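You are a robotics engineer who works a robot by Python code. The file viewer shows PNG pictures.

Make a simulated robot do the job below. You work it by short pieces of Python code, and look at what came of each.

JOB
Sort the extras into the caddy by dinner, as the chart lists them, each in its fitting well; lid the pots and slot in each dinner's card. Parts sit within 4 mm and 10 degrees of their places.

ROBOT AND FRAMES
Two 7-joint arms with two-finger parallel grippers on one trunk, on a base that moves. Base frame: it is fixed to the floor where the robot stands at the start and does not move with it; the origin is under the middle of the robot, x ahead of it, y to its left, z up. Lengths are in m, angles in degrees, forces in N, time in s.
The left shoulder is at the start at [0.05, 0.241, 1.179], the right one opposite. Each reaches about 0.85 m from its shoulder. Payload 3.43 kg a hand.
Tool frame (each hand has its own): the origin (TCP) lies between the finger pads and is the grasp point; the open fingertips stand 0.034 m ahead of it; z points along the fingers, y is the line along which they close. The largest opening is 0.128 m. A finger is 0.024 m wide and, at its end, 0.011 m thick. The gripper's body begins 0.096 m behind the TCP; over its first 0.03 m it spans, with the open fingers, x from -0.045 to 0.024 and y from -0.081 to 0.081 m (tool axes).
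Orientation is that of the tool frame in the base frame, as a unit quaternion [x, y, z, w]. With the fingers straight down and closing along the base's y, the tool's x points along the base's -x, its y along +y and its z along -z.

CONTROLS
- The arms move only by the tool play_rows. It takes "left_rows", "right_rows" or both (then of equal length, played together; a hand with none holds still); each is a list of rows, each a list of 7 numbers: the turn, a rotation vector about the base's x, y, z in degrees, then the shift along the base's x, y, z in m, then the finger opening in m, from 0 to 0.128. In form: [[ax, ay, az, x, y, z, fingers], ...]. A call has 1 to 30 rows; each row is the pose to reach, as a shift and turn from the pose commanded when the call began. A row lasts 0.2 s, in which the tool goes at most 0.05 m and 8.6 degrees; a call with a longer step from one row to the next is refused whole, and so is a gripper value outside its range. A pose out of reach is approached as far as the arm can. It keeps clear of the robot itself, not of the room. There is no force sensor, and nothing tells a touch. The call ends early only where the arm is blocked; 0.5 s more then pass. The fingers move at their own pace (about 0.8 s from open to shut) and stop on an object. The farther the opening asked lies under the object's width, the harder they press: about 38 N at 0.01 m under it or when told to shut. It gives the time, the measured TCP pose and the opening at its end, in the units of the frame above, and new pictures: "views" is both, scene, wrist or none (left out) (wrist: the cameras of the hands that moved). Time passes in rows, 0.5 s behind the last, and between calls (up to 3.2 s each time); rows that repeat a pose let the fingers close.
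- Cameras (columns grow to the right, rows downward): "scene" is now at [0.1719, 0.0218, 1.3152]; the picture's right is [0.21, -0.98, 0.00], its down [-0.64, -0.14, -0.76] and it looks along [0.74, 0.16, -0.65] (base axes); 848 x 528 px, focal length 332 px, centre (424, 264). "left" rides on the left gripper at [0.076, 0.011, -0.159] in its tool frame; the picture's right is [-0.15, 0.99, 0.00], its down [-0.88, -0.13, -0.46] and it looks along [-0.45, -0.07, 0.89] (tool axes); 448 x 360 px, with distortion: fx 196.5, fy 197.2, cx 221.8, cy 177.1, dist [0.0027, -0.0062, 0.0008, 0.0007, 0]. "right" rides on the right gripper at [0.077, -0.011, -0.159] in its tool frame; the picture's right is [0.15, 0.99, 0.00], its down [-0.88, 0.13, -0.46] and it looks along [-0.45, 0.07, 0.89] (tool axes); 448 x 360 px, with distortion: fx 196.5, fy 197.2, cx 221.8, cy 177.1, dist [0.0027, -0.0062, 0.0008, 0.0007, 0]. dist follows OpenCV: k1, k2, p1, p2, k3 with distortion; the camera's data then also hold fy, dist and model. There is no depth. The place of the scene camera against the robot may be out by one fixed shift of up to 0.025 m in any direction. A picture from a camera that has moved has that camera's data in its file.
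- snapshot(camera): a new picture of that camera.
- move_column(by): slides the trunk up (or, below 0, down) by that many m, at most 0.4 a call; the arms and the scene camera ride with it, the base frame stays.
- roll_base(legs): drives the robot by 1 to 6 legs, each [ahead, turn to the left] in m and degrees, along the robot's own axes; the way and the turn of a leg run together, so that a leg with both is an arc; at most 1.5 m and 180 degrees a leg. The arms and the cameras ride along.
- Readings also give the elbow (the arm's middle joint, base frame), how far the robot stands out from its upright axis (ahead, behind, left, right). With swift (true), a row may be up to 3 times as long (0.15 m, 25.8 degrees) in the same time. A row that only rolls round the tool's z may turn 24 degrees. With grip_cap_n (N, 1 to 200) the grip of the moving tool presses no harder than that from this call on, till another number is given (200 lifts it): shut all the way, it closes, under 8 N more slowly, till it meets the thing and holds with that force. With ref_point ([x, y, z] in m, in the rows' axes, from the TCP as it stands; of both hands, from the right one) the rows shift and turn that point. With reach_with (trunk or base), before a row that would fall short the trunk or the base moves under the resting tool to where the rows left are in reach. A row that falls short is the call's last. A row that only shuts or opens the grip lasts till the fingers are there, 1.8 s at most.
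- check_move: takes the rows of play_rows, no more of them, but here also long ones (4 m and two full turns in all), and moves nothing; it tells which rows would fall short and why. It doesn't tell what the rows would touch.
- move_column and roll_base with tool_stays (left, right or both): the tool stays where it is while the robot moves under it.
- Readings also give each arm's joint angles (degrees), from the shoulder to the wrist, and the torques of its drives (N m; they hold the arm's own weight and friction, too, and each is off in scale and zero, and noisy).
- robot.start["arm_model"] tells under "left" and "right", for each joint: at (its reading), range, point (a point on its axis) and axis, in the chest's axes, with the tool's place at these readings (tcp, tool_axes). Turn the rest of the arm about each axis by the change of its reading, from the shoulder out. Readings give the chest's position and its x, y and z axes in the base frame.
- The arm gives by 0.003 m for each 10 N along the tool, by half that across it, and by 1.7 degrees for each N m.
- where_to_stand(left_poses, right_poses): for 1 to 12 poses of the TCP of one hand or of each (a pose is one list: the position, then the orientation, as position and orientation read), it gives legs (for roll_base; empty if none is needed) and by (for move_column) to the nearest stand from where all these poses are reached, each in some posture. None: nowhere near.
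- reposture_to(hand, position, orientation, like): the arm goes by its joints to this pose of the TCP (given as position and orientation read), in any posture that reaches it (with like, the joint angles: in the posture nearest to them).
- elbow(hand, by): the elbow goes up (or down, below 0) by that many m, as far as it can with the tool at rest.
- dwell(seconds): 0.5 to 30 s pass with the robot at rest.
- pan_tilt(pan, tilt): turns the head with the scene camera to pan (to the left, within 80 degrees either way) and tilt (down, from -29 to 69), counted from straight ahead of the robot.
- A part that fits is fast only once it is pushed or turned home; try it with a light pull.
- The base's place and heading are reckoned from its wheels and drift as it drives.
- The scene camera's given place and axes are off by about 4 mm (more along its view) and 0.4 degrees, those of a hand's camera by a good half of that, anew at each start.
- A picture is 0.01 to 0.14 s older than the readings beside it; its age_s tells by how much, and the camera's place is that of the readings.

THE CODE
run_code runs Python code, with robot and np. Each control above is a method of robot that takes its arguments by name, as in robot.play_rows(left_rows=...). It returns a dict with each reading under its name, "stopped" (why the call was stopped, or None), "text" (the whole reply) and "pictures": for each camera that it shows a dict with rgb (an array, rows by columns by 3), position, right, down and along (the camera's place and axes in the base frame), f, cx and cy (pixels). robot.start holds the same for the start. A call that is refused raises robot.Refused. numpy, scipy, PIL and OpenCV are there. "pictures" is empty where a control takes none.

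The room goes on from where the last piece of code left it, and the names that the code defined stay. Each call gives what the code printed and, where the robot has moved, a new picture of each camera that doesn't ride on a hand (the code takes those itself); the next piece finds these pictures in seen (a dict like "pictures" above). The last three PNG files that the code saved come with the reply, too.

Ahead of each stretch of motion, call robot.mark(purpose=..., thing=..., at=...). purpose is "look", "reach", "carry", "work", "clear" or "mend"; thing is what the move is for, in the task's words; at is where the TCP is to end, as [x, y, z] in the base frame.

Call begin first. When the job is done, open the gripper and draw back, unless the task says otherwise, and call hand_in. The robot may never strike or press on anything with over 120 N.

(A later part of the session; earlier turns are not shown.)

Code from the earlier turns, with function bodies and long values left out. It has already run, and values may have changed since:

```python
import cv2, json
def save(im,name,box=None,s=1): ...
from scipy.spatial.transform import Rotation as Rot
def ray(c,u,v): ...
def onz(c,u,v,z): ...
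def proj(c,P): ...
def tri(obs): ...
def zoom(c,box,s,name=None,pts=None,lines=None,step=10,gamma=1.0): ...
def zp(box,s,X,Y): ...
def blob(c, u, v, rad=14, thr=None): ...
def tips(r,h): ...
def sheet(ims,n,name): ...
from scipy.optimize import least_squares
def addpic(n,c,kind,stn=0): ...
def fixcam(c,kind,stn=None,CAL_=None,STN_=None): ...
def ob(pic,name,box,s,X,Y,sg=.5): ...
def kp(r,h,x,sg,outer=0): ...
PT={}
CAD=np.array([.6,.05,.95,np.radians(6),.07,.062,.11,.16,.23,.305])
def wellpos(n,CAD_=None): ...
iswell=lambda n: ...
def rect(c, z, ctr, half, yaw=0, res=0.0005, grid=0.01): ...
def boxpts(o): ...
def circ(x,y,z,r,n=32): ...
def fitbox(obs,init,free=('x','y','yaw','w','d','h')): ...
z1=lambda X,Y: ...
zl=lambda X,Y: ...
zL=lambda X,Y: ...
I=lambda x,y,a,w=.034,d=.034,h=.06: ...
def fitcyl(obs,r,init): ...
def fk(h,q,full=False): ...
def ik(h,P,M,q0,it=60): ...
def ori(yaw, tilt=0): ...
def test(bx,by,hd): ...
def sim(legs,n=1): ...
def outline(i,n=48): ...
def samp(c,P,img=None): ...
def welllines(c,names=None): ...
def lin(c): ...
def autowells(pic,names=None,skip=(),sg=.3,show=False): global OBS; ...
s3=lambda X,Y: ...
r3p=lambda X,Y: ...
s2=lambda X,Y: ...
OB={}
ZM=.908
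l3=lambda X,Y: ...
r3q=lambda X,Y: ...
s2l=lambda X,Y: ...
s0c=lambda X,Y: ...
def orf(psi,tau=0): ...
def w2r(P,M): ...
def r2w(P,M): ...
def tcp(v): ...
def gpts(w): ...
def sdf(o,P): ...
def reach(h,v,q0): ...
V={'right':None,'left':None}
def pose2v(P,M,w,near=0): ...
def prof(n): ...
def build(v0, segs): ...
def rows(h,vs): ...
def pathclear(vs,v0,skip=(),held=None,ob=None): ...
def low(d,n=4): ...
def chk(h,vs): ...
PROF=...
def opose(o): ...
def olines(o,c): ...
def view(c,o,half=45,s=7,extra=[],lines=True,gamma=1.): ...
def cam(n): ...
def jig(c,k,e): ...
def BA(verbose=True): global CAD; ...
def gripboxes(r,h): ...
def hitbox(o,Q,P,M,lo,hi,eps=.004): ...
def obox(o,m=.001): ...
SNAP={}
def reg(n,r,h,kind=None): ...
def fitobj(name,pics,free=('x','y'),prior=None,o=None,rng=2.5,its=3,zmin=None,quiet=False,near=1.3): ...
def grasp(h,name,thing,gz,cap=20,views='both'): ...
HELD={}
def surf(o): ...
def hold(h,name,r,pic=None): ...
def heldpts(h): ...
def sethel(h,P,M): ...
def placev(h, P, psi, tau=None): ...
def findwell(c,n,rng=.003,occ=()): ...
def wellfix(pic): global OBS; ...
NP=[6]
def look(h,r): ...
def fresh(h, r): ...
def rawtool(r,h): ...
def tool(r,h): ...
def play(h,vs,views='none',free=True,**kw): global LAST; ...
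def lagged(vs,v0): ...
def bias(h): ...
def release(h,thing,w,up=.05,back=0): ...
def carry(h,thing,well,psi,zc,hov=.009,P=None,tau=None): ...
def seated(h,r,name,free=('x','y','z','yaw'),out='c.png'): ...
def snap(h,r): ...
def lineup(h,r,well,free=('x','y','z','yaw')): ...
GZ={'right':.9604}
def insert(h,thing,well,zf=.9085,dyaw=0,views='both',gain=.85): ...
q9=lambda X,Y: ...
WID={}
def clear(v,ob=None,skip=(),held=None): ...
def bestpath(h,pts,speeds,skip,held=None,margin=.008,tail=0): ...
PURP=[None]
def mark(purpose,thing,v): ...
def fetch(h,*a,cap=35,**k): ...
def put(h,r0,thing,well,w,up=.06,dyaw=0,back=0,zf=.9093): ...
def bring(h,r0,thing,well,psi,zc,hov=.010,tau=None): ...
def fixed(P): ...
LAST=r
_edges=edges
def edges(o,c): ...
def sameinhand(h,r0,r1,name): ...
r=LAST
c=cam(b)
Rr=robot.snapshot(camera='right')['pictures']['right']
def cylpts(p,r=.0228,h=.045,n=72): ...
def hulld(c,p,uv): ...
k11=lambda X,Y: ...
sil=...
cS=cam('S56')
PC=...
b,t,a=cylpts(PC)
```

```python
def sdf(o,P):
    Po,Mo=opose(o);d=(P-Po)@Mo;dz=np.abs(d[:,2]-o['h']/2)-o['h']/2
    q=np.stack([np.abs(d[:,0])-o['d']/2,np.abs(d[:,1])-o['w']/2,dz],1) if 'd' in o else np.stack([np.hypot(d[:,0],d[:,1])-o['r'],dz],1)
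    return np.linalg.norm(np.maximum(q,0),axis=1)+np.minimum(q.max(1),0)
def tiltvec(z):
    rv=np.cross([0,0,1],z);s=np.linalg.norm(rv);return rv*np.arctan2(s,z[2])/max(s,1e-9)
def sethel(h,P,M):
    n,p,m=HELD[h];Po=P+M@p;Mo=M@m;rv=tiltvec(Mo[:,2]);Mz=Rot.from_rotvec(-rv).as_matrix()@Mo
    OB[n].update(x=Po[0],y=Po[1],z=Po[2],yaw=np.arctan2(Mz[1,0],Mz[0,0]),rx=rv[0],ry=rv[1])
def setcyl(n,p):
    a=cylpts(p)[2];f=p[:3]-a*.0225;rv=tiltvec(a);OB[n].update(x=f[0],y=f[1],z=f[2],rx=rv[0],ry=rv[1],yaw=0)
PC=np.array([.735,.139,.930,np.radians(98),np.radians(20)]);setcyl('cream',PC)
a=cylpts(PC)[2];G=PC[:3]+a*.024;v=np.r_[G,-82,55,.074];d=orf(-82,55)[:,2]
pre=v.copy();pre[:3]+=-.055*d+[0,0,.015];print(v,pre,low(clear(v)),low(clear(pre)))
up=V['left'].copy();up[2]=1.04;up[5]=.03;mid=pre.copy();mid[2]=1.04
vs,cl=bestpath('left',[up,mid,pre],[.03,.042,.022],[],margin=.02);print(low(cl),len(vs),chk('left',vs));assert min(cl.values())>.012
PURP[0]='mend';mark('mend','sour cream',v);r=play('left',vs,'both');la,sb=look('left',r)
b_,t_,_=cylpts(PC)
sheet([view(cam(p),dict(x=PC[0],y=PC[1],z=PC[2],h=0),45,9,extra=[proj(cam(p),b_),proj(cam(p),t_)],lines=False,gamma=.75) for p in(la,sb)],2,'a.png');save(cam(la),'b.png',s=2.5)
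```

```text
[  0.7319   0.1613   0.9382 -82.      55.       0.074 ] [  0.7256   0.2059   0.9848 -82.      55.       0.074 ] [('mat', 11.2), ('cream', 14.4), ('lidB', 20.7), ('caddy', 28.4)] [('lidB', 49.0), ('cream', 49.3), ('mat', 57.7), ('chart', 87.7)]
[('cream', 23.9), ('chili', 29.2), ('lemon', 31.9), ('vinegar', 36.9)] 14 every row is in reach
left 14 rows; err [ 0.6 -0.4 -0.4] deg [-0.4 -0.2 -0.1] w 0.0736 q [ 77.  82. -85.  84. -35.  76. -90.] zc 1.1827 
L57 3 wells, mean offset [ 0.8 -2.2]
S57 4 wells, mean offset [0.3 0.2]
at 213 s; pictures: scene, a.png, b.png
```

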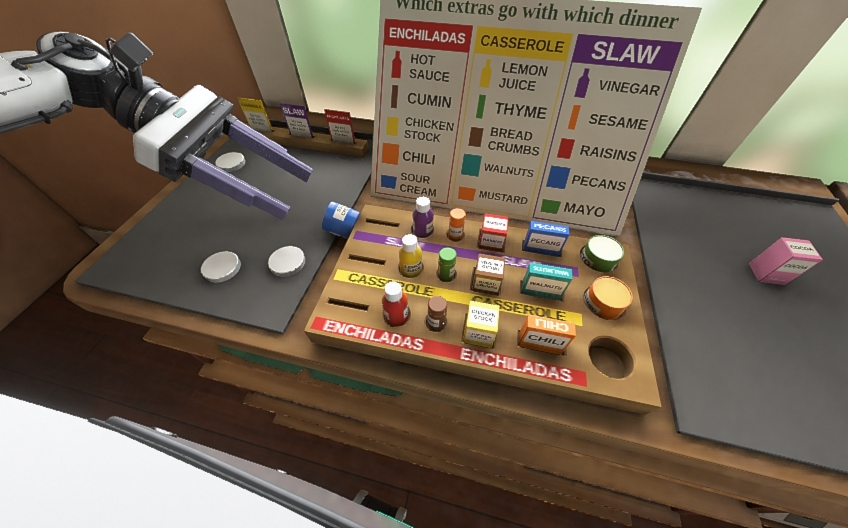

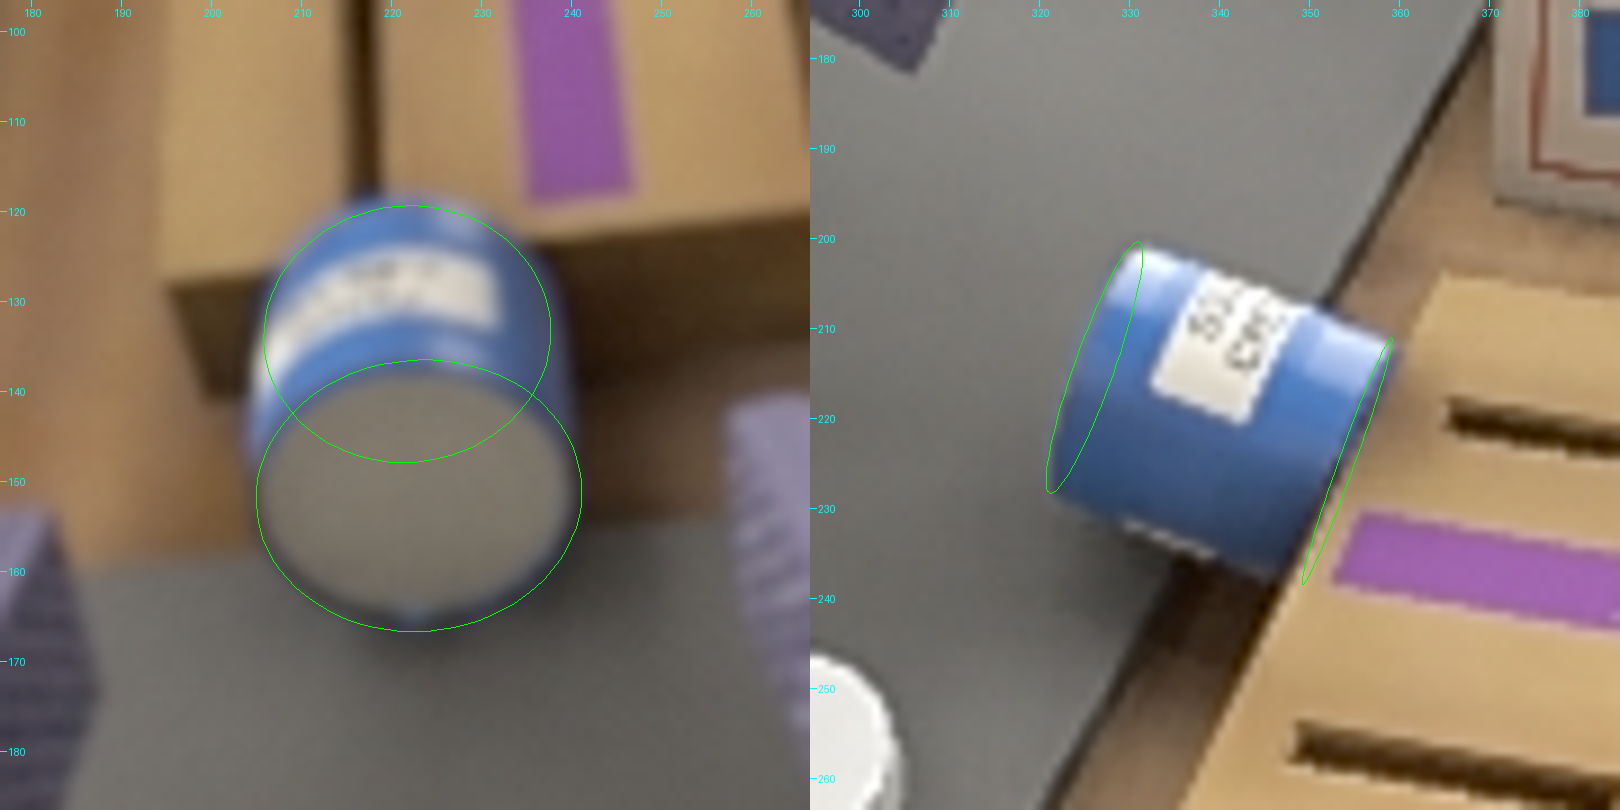

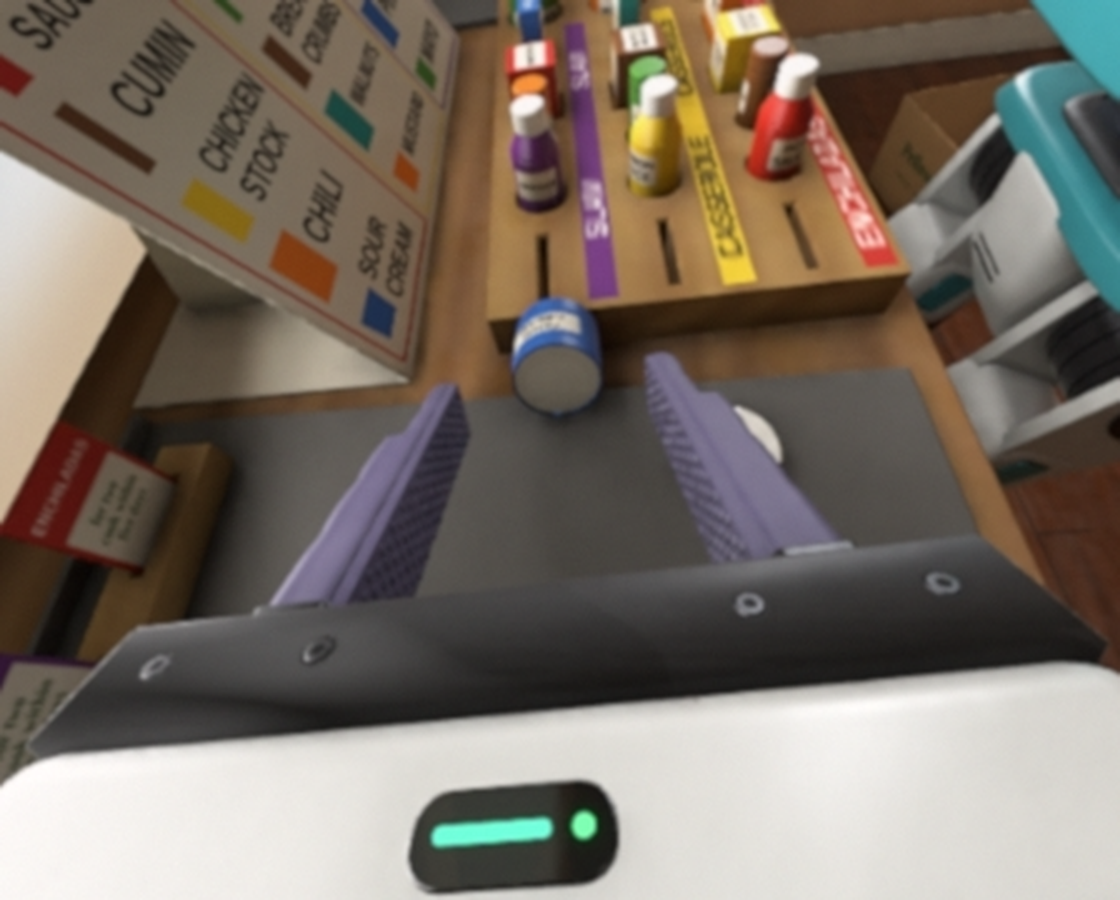

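```python
cH=cam('L57');cS=cam('S57');k9=lambda X,Y:zp((177,97),9,X,Y)
silH=[k9(*p) for p in[(410,190),(310,214),(262,285),(245,420),(250,500),(275,565),(340,612),(415,627),(500,605),(560,555),(580,480),(576,380),(560,290),(510,222)]]
face=k9(415,493)
def res(p):
    a=cylpts(p)[2];return np.r_[hulld(cS,p,sil)/.5,hulld(cH,p,silH)/.5,(proj(cH,p[:3]+a*.0222)[0]-face)/.3]
s=least_squares(res,PC,x_scale=[.002,.002,.002,.05,.05],diff_step=1e-4);PC=s.x;print(PC[:3],np.degrees(PC[3:]),np.sqrt(np.mean(s.fun**2)))
setcyl('cream',PC);a=cylpts(PC)[2];G=PC[:3]+a*.0228
v=np.r_[G-bias('left'),np.degrees(PC[3])-180,55,.072]
vs=build(V['left'],[(v,.018,0)]);cl=pathclear(vs,V['left']);print(low(cl));assert min(cl.values())>.005
c_=v.copy();c_[5]=0;mark('mend','sour cream',v);r=play('left',np.vstack([vs,v,c_]),'both',grip_cap_n=38);WID['w']=.046;la,sb=look('left',r)
b_,t_,_=cylpts(PC)
sheet([view(cam(p),dict(x=PC[0],y=PC[1],z=PC[2],h=0),45,9,extra=[proj(cam(p),b_),proj(cam(p),t_)],lines=False,gamma=.75) for p in(la,sb)],2,'a.png')
```

```text
[0.7346 0.1382 0.9314] [96.4348 19.775 ] 1.5409983389139592
[('mat', 12.1), ('cream', 13.2), ('lidB', 22.5), ('caddy', 28.1)]
left 8 rows; err [-1.   0.5 -0.3] deg [-0.1  0.  -0. ] w 0.0441 q [ 72.  78. -88.  87. -35.  67. -93.] zc 1.1881 
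L58 3 wells, mean offset [ 1.6 -1.1]
S58 4 wells, mean offset [0.2 0.5]
at 216 s; pictures: scene, a.png
```

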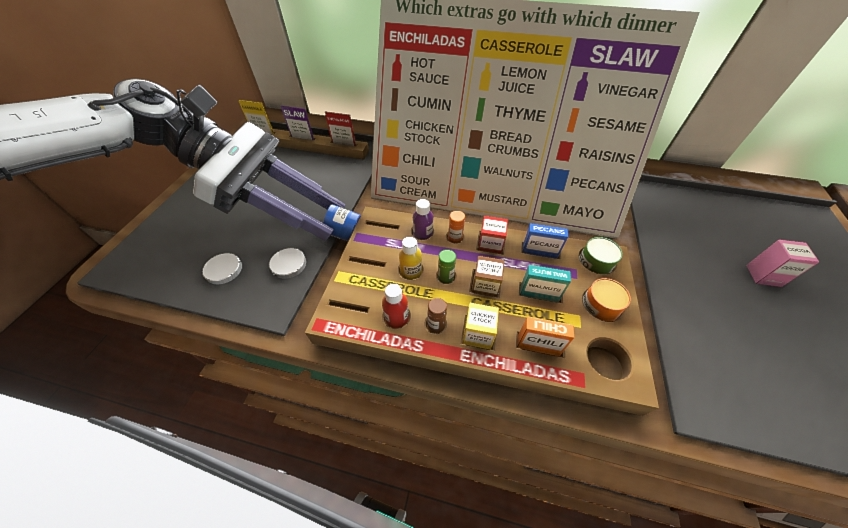

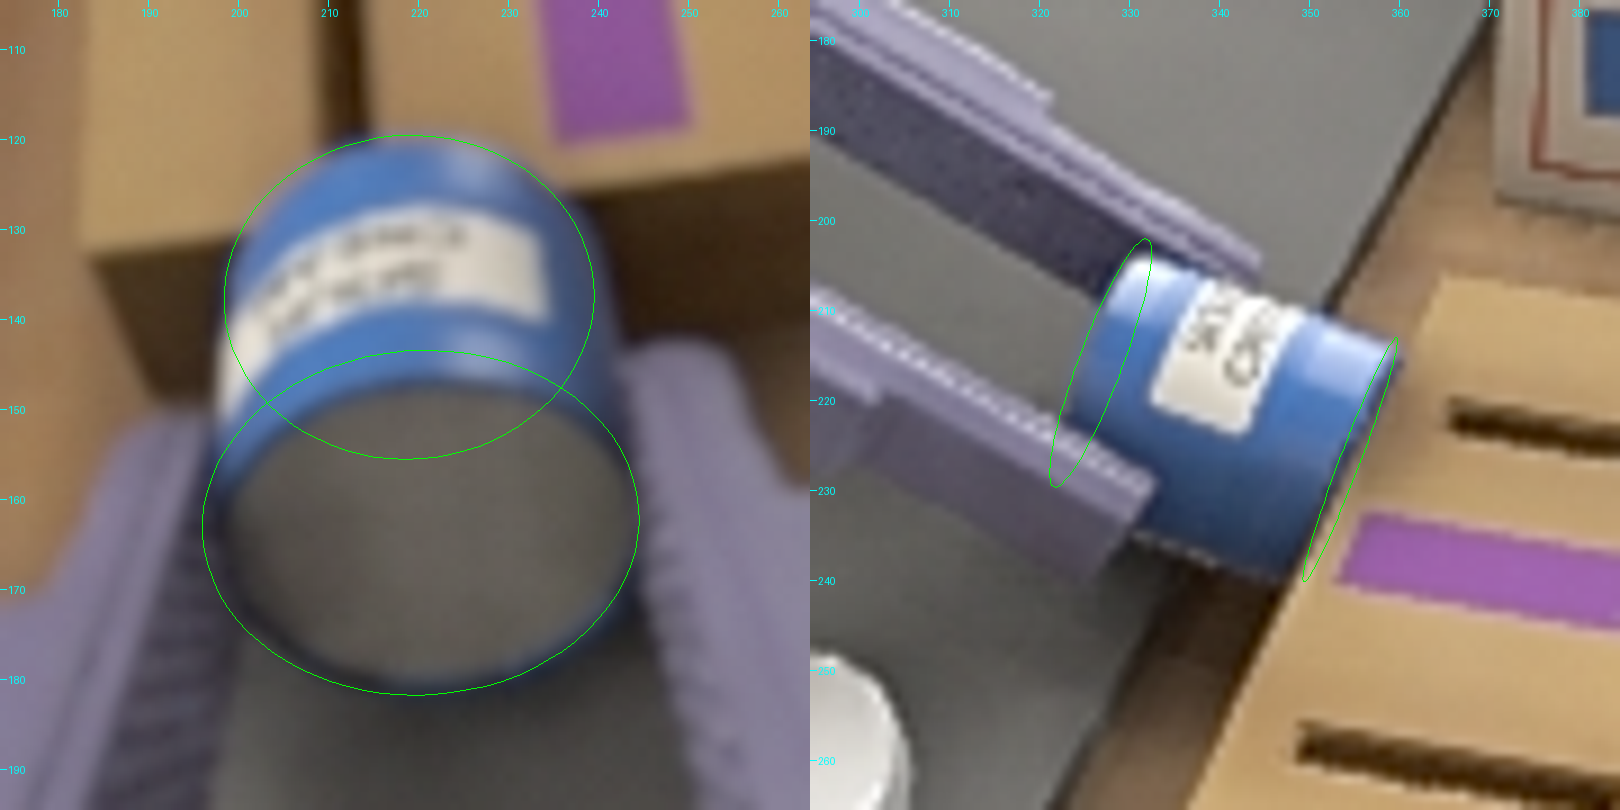

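```python
OB['cream']['x']-=.0008;hold('left','cream',r);r0=r
tauU=55-(90-np.degrees(PC[4]));print(tauU)
w=wellpos('E5')
for ps in(-60,-84,-120,-150):
    for z in(.955,1.055):
        v=[w[0],w[1],z,ps,tauU,.058];q,e,d=reach('left',v,[105,0,-95,85,-75,85,0]);print(ps,z,np.round(q),round(e,3),round(d,3),low(clear(v,None,['cream'])))
a=V['left'].copy();a[:3]+=[-.003,.026,.03];b=a.copy();b[4]=tauU;b[1]+=.008
vs=build(V['left'],[(a,.012,0),(b,.03,2)]);cl=pathclear(vs,vs[0],['cream'],heldpts('left'));print(low(cl),len(vs),chk('left',vs),low(clear(V['left'],None,['cream'],heldpts('left'))))
for v in vs:print(low(clear(v,None,['cream'],heldpts('left')),2),end=' ')
```

```text
-15.224967325454315
-60 0.955 [ 103.  -19. -101.   64.  -67.   96.   22.] 0.0 0.539 [('caddy', 3.2), ('mustard', 10.2), ('mat', 28.4), ('chili', 29.2)]
-60 1.055 [113. -20. -94.  58. -60. 105.  20.] 0.0 0.552 [('chili', 74.2), ('walnuts', 79.3), ('mustard', 83.2), ('caddy', 103.2)]
-84 0.955 [ 104.  -20. -101.   67.  -71.   96.    3.] 0.0 0.53 [('caddy', 3.2), ('mustard', 11.3), ('mat', 28.4), ('chili', 42.5)]
-84 1.055 [114. -20. -93.  62. -65. 105.  -0.] 0.0 0.544 [('chili', 80.4), ('walnuts', 82.0), ('mustard', 83.0), ('caddy', 103.2)]
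-120 0.955 [ 105.  -19. -100.   78.  -79.   93.  -24.] 0.0 0.501 [('caddy', 3.2), ('mustard', 11.1), ('chili', 23.0), ('mat', 28.4)]
-120 1.055 [114. -18. -91.  73. -73. 102. -29.] 0.0 0.515 [('chili', 72.0), ('mustard', 87.7), ('walnuts', 95.0), ('caddy', 103.2)]
-150 0.955 [105. -14. -98.  88. -86.  89. -47.] 0.0 0.467 [('caddy', 3.2), ('chili', 10.2), ('mat', 28.4), ('mustard', 28.8)]
-150 1.055 [114. -13. -89.  83. -78.  98. -52.] 0.0 0.482 [('chili', 66.6), ('mustard', 93.0), ('walnuts', 95.3), ('caddy', 103.2)]
[('mat', -3.3), ('caddy', 4.7), ('lidB', 31.6), ('lidA', 52.7)] 15 every row is in reach [('mat', -5.4), ('caddy', 2.3), ('lidB', 31.2), ('lidA', 50.7)]
[('mat', -3.3), ('caddy', 4.7)] [('mat', 2.1), ('caddy', 10.3)] [('mat', 9.6), ('caddy', 19.3)] [('mat', 17.1), ('caddy', 27.7)] [('mat', 21.3), ('caddy', 34.5)] [('mat', 20.2), ('caddy', 37.7)] [('mat', 16.6), ('caddy', 37.2)] [('mat', 13.7), ('caddy', 35.5)] [('mat', 11.8), ('caddy', 35.1)] [('mat', 10.7), ('caddy', 37.0)] [('mat', 10.6), ('lidB', 36.7)] [('mat', 11.4), ('lidB', 34.8)] [('mat', 13.1), ('lidB', 33.4)] [('mat', 15.0), ('lidB', 33.0)] [('mat', 15.7), ('lidB', 33.0)]
at 216 s; pictures: scene
```

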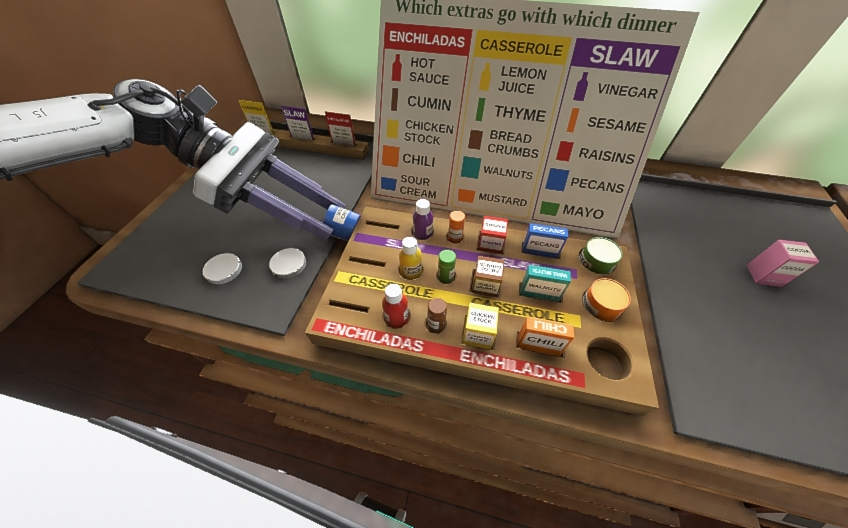

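```python
mark('mend','sour cream',vs[-1]);r=play('left',vs,'both');assert r['left_width']>.04
sethel('left',*r2w(*tool(r,'left')));sameinhand('left',r0,r,'cream');la,sb=look('left',r);print(OB['cream'])
OB['cream'].update(r=.0228)
o=fitobj('cream',[la,sb],('x','y','z','rx','ry'),prior={'x':.003,'y':.003,'z':.002,'rx':.06,'ry':.04},its=5,rng=3);print(np.degrees([o['rx'],o['ry']]),o['z'])
sheet([view(cam(p),o,40,10,gamma=.75) for p in(la,sb)],2,'a.png')
```

```text
left 15 rows; err [0.1 0.1 0.2] deg [0.2 0.1 0.2] w 0.0439 q [ 97.  55. -94. 103. -94. 103. -34.] zc 1.1883 
in-hand shift px 1 -7 0.07
L59 no wells
S59 4 wells, mean offset [0.1 0.5]
{'x': np.float64(0.7286712467771874), 'y': np.float64(0.19370142292566245), 'z': np.float64(0.9238087139480087), 'r': 0.0226, 'h': 0.045, 'kind': 'pot', 'yaw': np.float64(0.002713407119862573), 'rx': np.float64(0.00434316062375823), 'ry': np.float64(0.0009155666216893541)}
cream n 77 med px 0.36 {'x': 1.1, 'y': 0.2, 'z': -2.0, 'rx': -3.8, 'ry': -0.8}
[-3.5652 -0.7815] 0.9218322922106224
at 219 s; pictures: scene, a.png
```

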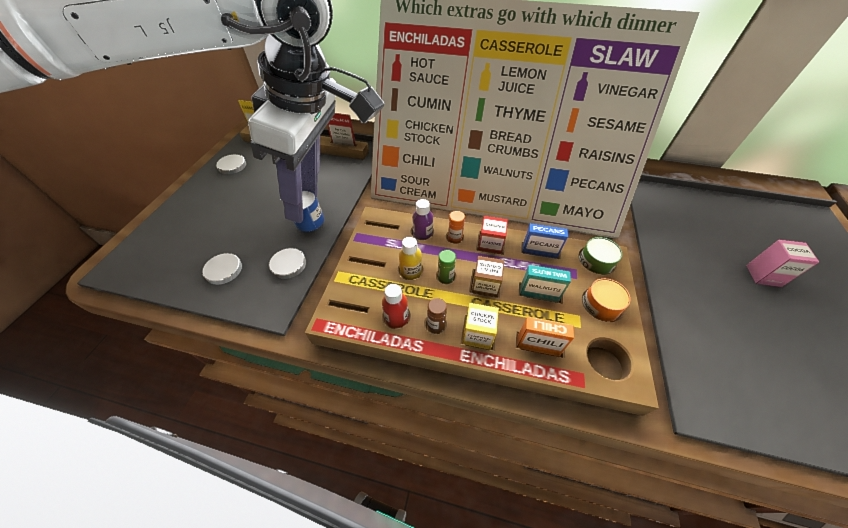

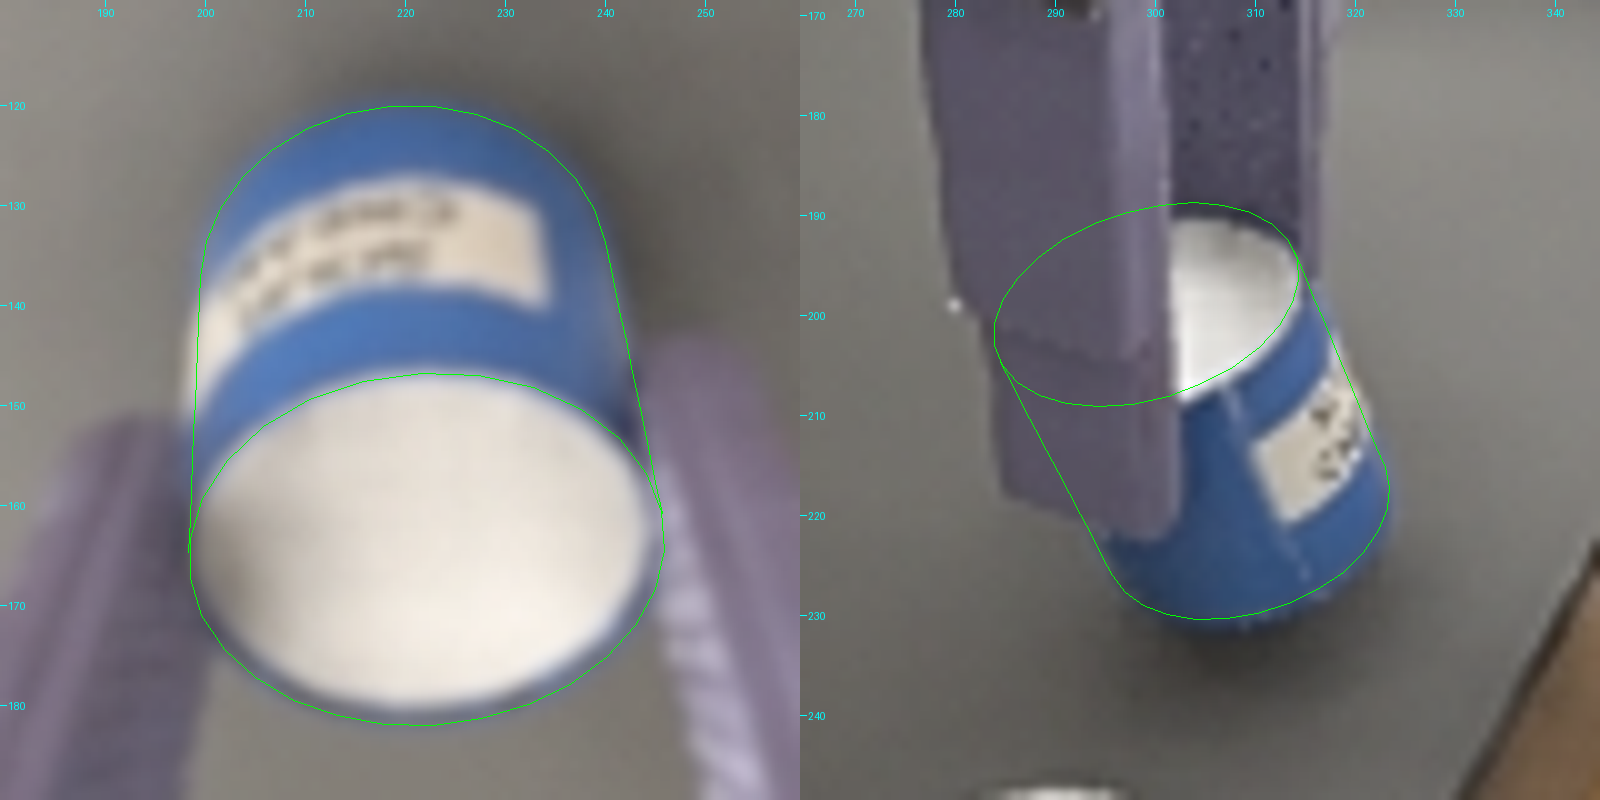

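```python
def edges(o,c):
    if o['kind'] in('pot','lid'):PROF[o['kind']]=[(0,o['r']),(o['h'],o['r'])]
    E=_edges(o,c)
    if o['kind']=='pot' and 'rc' in o:E[0]=circ(0,0,o['h']-o.get('dc',0),o['rc'],36)
    return E
ref=dict(SNAP['L55']['cream']);ref.update(r=.0228,rc=.0215,dc=0,rx=0,ry=0)
sv=OB['cream']
t=fitobj('cream',['L55','S55','S54','S51'],('x','y'),o=ref);best=[]
for rc in(.021,.0213,.0216,.022):
    t2=dict(t,rc=rc);print(rc,end=' ');t2=fitobj('cream',['L55','S55'],('x','y','z','rx','ry'),o=t2,prior={'x':.003,'y':.003,'z':.002,'rx':.06,'ry':.04},its=4)
    o=dict(OB['cream'],rc=rc);print('   now',end=' ');o=fitobj('cream',[la,sb],('x','y','z','rx','ry'),o=o,prior={'x':.003,'y':.003,'z':.002,'rx':.06,'ry':.04},its=5,rng=3)
    if rc==.0213:keepo=o;keept=t2
sheet([view(cam(p),keepo,40,9,gamma=.75) for p in(la,sb)]+[view(cam(p),keept,40,9,gamma=.75) for p in('L55','S55')],2,'a.png')
```

```text
cream n 247 med px 0.39 {'x': 0.5, 'y': 0.3}
0.021 cream n 114 med px 0.38 {'x': -0.0, 'y': 0.5, 'z': 0.6, 'rx': 1.0, 'ry': 0.4}
   now cream n 92 med px 0.27 {'x': 1.1, 'y': 0.5, 'z': -2.7, 'rx': -1.9, 'ry': -0.2}
0.0213 cream n 114 med px 0.21 {'x': 0.1, 'y': 0.4, 'z': -0.2, 'rx': 0.4, 'ry': -0.2}
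   now cream n 92 med px 0.29 {'x': 1.0, 'y': 0.6, 'z': -3.3, 'rx': -2.5, 'ry': 0.0}
0.0216 cream n 115 med px 0.2 {'x': 0.2, 'y': 0.4, 'z': -0.7, 'rx': -0.0, 'ry': -0.3}
   now cream n 92 med px 0.3 {'x': 1.1, 'y': 0.5, 'z': -3.9, 'rx': -3.4, 'ry': -0.1}
0.022 cream n 116 med px 0.39 {'x': 0.1, 'y': 0.2, 'z': -1.1, 'rx': -0.7, 'ry': -0.2}
   now cream n 88 med px 0.26 {'x': 0.9, 'y': -0.5, 'z': 0.2, 'rx': -2.4, 'ry': 0.2}
at 219 s; pictures: a.png
```

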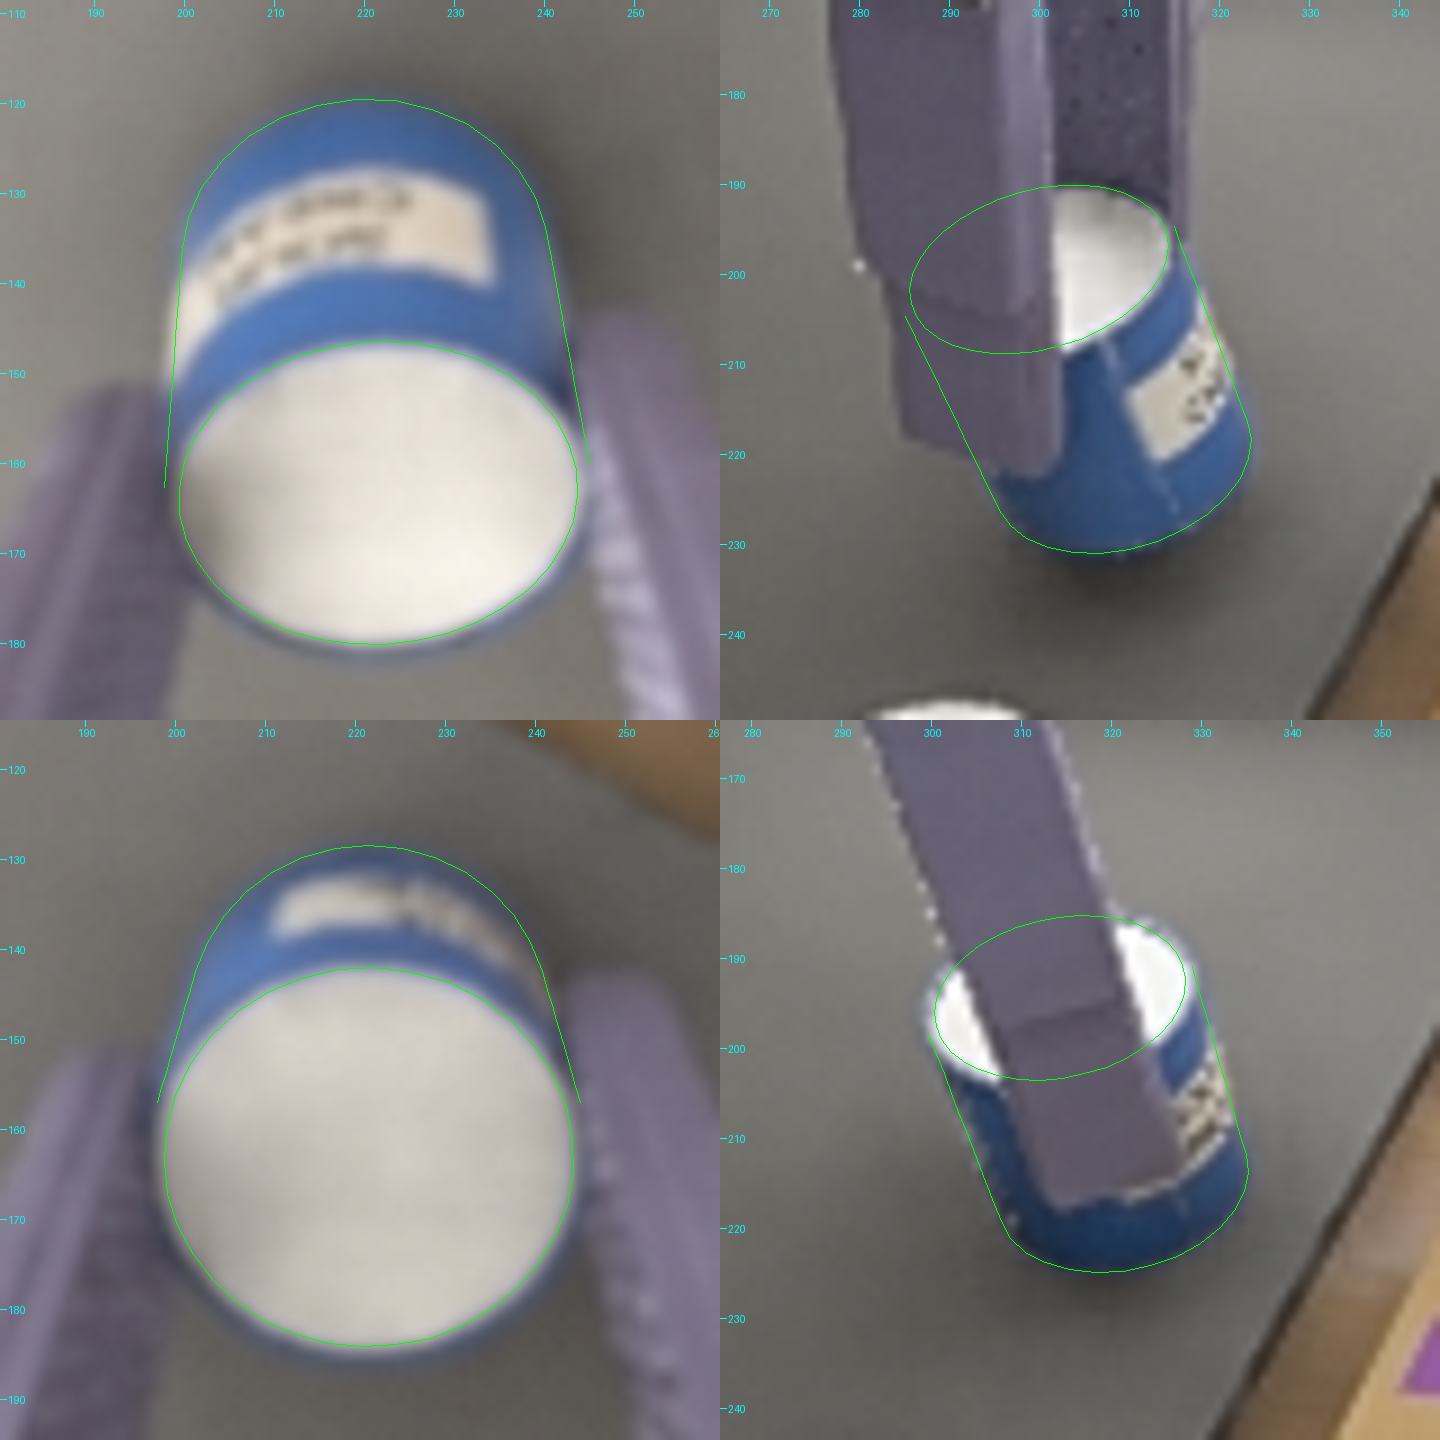

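```python
OB['cream']=keepo;hold('left','cream',r);m=HELD['left'][2]
ts=np.arange(-25,-5,.1);tau=ts[np.argmax([(orf(-84,t)@m)[2,2] for t in ts])];print(tau,HELD['left'][1])
GZ['left']=placev('left',np.array([.6,0,ZM])-bias('left'),-84,tau)[2];print(GZ);r0=r
r=carry('left','sour cream','E5',-84,1.008,hov=.010,tau=tau);assert r['left_width']>.04;PURP[0]=None
lineup('left',r,'E5',('x','y','z','rx','ry'))
```

```text
-17.599999999999895 [ 0.0123 -0.0006  0.0651]
{'right': np.float64(0.9602706380196528), 'left': np.float64(0.9566634296605643)}
clear [('caddy', 10.5), ('mat', 13.1), ('chili', 15.7), ('lemon', 18.8)] 18
Traceback (most recent call last):
  File "code59", line 5, in <module>
    r=carry('left','sour cream','E5',-84,1.008,hov=.010,tau=tau);assert r['left_width']>.04;PURP[0]=None
  File "code30", line 5, in carry
    vs,cl=bestpath(h,[a,b,vh],[.03,.042,.022],[n],heldpts(h),margin=.012);print('clear',low(cl),len(vs));t=chk(h,vs);assert 'every row' in t,t
                                                                                                                            ^^^^^^^^^^^^^^^^
AssertionError: left hand would fall short: row 15, 16, 17, 18 (row 15: the arm would meet the robot's body; short by 0.021 m and 0.0 degrees; no clear posture reaches the last pose from here; it does with the tool turned by [-10.0, -11.0, -3.0] degrees about the base axes; with reach_with the robot looks for a place from which the rows are in reach)
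at 219 s; pictures: scene
```

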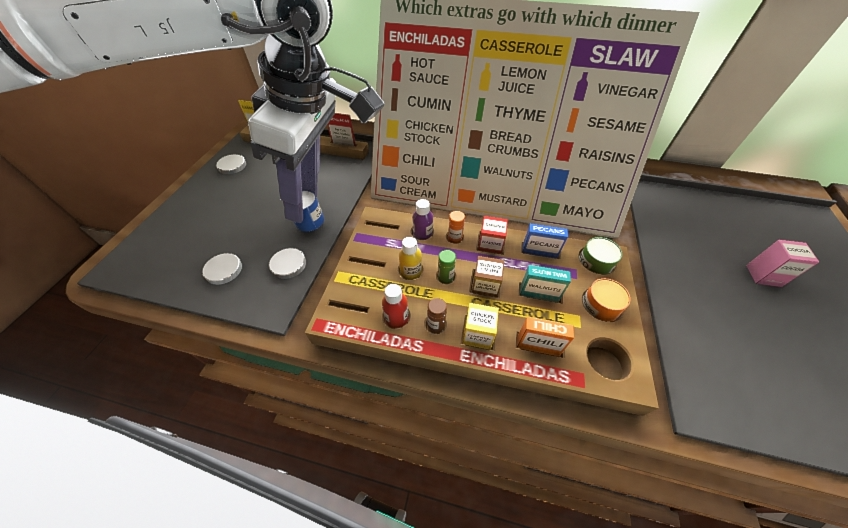

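```python
w=wellpos('E5')
for ps in(-150,-135,-45,-30,-15,0):
    vh=placev('left',w+[0,0,.01],ps,tau);vb=placev('left',[w[0],w[1],.9097],ps,tau);vb[5]=.058;a=V['left'].copy();a[2]+=.087;b=vh.copy();b[2]=a[2];u=vb.copy();u[2]+=.06
    print(ps,chk('left',[a,(a+b)/2,b,vh,vb,u])[:150],low(clear(vb,None,['cream'])),np.round(reach('left',vb,[105,0,-95,85,-75,85,0])[0]))
```

```text
-150 every row is in reach [('caddy', 6.3), ('chili', 10.6), ('mustard', 30.8), ('mat', 31.5)] [107. -16. -99.  88. -86.  90. -46.]
-135 left hand would fall short: row 3, 4, 6 (row 3: the arm would meet the robot's body; short by 0.011 m and 1.0 degrees; no clear posture reaches the la [('caddy', 6.3), ('chili', 15.0), ('mustard', 21.2), ('mat', 31.5)] [106. -19. -99.  82. -83.  93. -35.]
-45 left hand would fall short: row 3, 4, 5, 6 (row 3: the arm would meet the robot's body; short by 0.023 m and 2.0 degrees; no clear posture reaches the [('caddy', 6.3), ('mustard', 14.5), ('chili', 22.1), ('mat', 31.5)] [ 102.  -20. -102.   58.  -63.   97.   33.]
-30 left hand would fall short: row 3 (row 3: the arm would meet the robot's body; short by 0.011 m and 1.0 degrees; another posture of the arm reaches th [('caddy', 6.3), ('chili', 13.5), ('mustard', 22.9), ('mat', 31.5)] [ 101.  -17. -102.   60.  -60.   95.   47.]
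-15 every row is in reach [('caddy', 6.3), ('chili', 11.4), ('mustard', 31.4), ('mat', 31.5)] [ 102.  -13. -102.   63.  -58.   91.   61.]
0 every row is in reach [('caddy', 6.3), ('chili', 12.8), ('mat', 31.5), ('mustard', 39.2)] [ 102.   -9. -102.   68.  -56.   86.   75.]
at 219 s; pictures: scene
```

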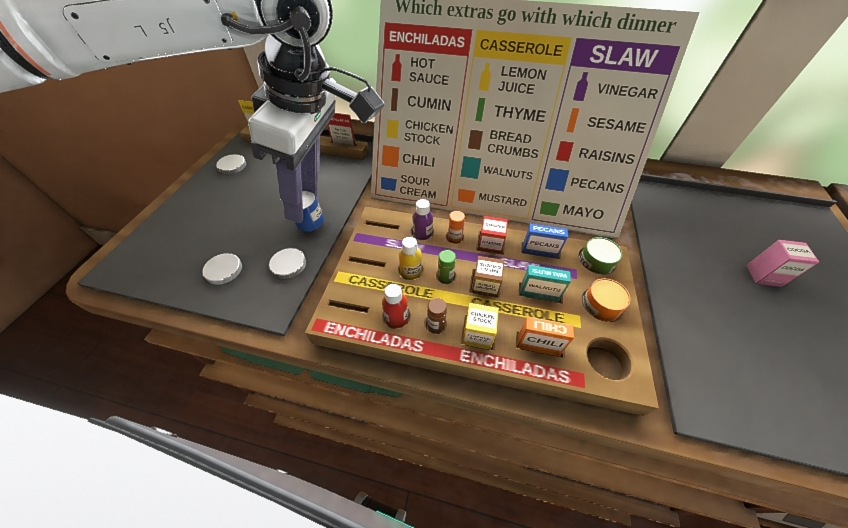

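```python
r=carry('left','sour cream','E5',-5,1.008,hov=.010,tau=tau);assert r['left_width']>.04;PURP[0]=None
lineup('left',r,'E5',('x','y','z','rx','ry'))
```

```text
clear [('caddy', 10.5), ('mat', 13.1), ('chili', 14.3), ('lemon', 18.7)] 17
left 17 rows; err [-0.6 -0.2 -1.5] deg [ 0.   0.3 -0.1] w 0.0439 q [ 110.  -12. -108.   65.  -46.   86.   66.] zc 1.188 
L60 no wells
S60 3 wells, mean offset [0.2 0.7]
cream n 57 med px 0.21 {'x': -0.1, 'y': 0.0}
cream n 46 med px 0.32 {'x': 0.3, 'y': -1.0}
cream n 104 med px 0.36 {'x': 0.6, 'y': -0.3, 'z': 0.4, 'rx': -0.3, 'ry': -0.6}
foot - well mm [ 0.2 -0.3 10. ] yaw -16.9 tilt [-0.6 -0.3]
at 223 s; pictures: scene, a.png
```

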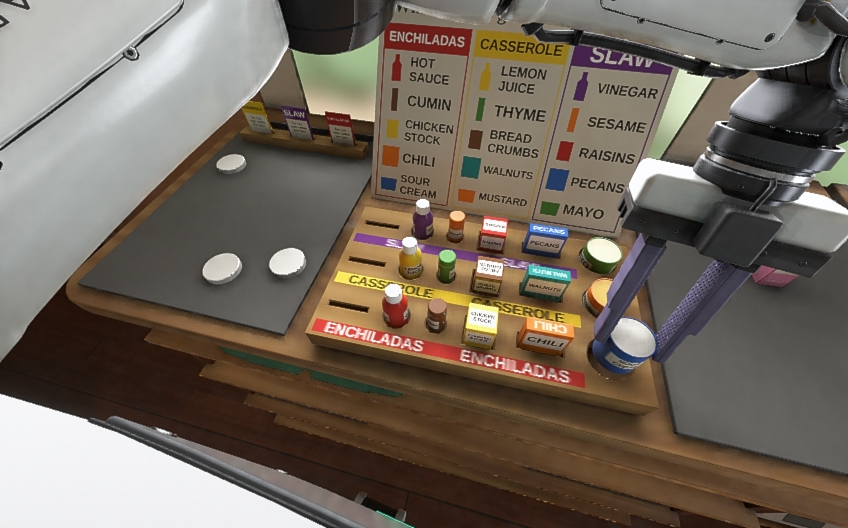

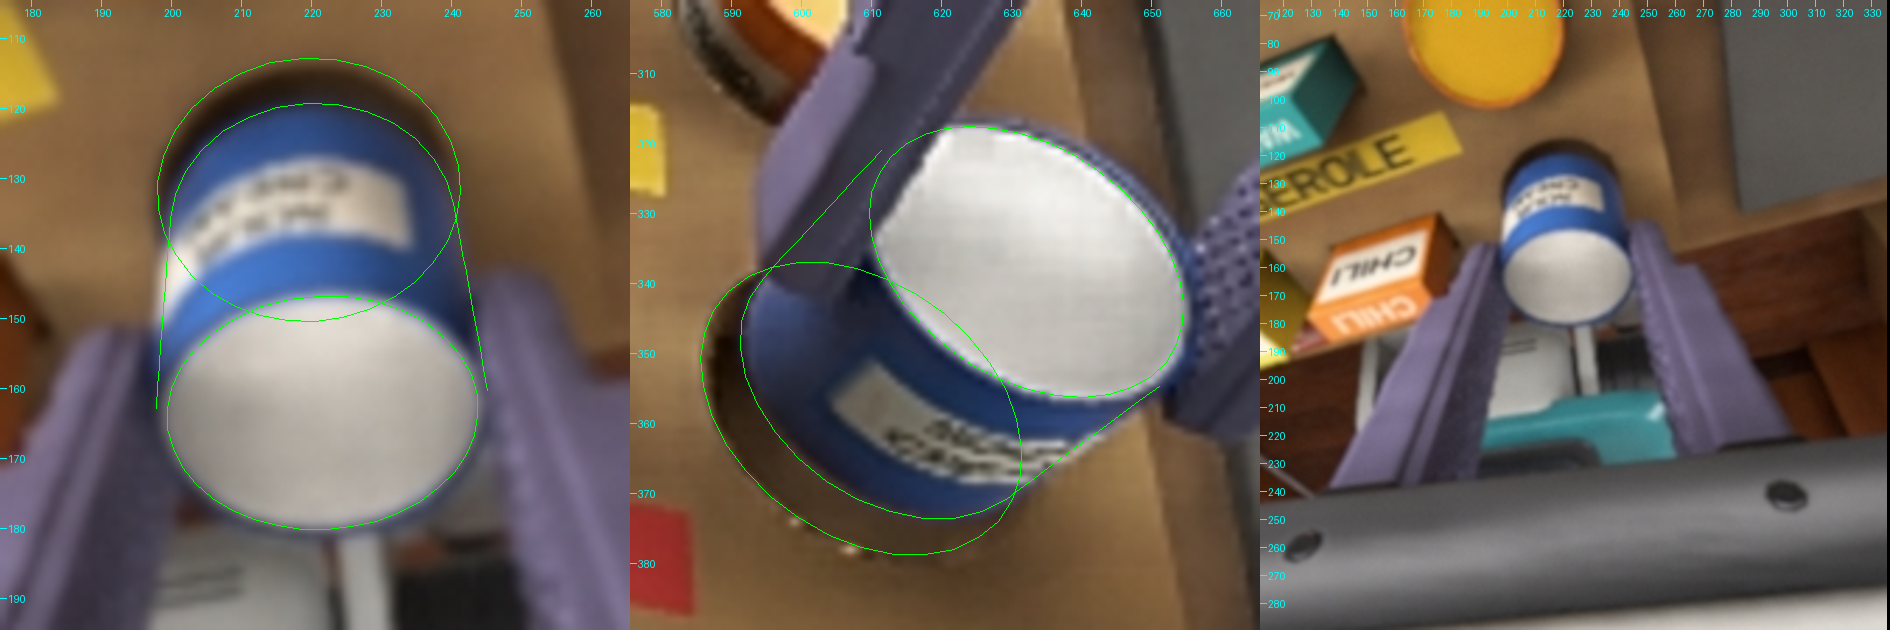

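```python
put('left',r,'sour cream','E5',.058,.068,zf=.9097)
for k in('mustard','mayo','cream'):OB[k].update(r=.0228,rc=.0214,z=.910,rx=0,ry=0)
n=NP[0]
for k,ps in dict(cream=['L%d'%n,'S%d'%n],mustard=['L45','S45','S57','S58','L54','L56','L%d'%n],mayo=['L48','S48','S57','S58','L56','L%d'%n]).items():
    w=wellpos({'cream':'E5','mustard':'C5','mayo':'S5'}[k])
    for p in ps:
        try:o=fitobj(k,[p],zmin=.936,quiet=True);print(k,p,np.round((np.array([o['x'],o['y']])-w[:2])*1000,1),end='; ')
        except Exception as e:pass
    OB[k]=fitobj(k,ps,('x','y','z'),zmin=.936);print(np.round((np.array([OB[k]['x'],OB[k]['y']])-w[:2])*1000,1),OB[k]['z'])
for k in('lidA','lidB','lidC'):OB[k]=fitobj(k,['S57','S58','L42','L3','L49','L52'],('x','y','z'));print(OB[k])
sheet([view(cam('S57'),OB[k],28,10,lines=False,gamma=.8) for k in('lidA','lidB','lidC')],3,'a.png')
```

```text
left 7 rows; err [ 0.5 -1.3  0.9] deg [ 0.1  0.5 -0.1] w 0.0439 q [ 106.  -13. -110.   65.  -48.   83.   66.] zc 1.188 
in-hand shift px 0 0 0.95
clear [('cream', 5.9), ('caddy', 9.3), ('chili', 11.7), ('mat', 34.5)]
left 5 rows; err [ 0.9  0.4 -0.2] deg [-0.3 -0.2 -0.1] w 0.0582 q [ 113.  -12. -106.   64.  -45.   89.   67.] zc 1.188 
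L61 no wells
S61 3 wells, mean offset [0.2 0.6]
cream n 90 med px 0.2 {'x': 0.0, 'y': -0.1, 'z': 0.7}
z 0.9104
cream L61 [-0.1  0.1]; cream S61 [ 0.1 -0.5]; cream n 90 med px 0.2 {'x': -0.0, 'y': -0.2, 'z': 0.4}
[-0.  -0.2] 0.9104006927575923
mustard L45 [ 0.9 -0.7]; mustard S45 [-0.1  0. ]; mustard S57 [-0.2 -0.1]; mustard S58 [-0.1 -0. ]; mustard L54 [-0.4 -0.6]; mustard L56 [ 0.4 -1.9]; mustard L61 [-0.2  0.1]; mustard n 315 med px 0.47 {'x': 0.1, 'y': -0.7, 'z': -0.5}
[ 0.1 -0.7] 0.9094531789074185
mayo L48 [-0.1 -1.2]; mayo S48 [-1.1 -0.2]; mayo S57 [-1.2 -0.1]; mayo S58 [-1.2 -0.5]; mayo L56 [-1.4 -1.9]; mayo L61 [0. 0.]; mayo n 215 med px 0.29 {'x': -0.5, 'y': -1.1, 'z': -1.1}
[-0.5 -1.1] 0.9089044466679417
lidA n 244 med px 0.39 {'x': 0.2, 'y': 1.2, 'z': -2.0}
{'x': np.float64(0.6117114552180056), 'y': np.float64(0.27485889952909975), 'z': np.float64(0.906046009316485), 'r': 0.025, 'h': 0.009, 'kind': 'lid', 'yaw': 0}
lidB n 239 med px 0.2 {'x': 0.6, 'y': 1.1, 'z': -1.7}
{'x': np.float64(0.6499371806534858), 'y': np.float64(0.18843695959402798), 'z': np.float64(0.906295024478799), 'r': 0.025, 'h': 0.009, 'kind': 'lid', 'yaw': 0}
lidC n 123 med px 0.25 {'x': 1.5, 'y': 0.8, 'z': -1.5}
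{'x': np.float64(0.8297279890206141), 'y': np.float64(0.4251103261292514), 'z': np.float64(0.9064651029493076), 'r': 0.025, 'h': 0.009, 'kind': 'lid', 'yaw': 0}
at 226 s; pictures: scene, c.png, a.png
```

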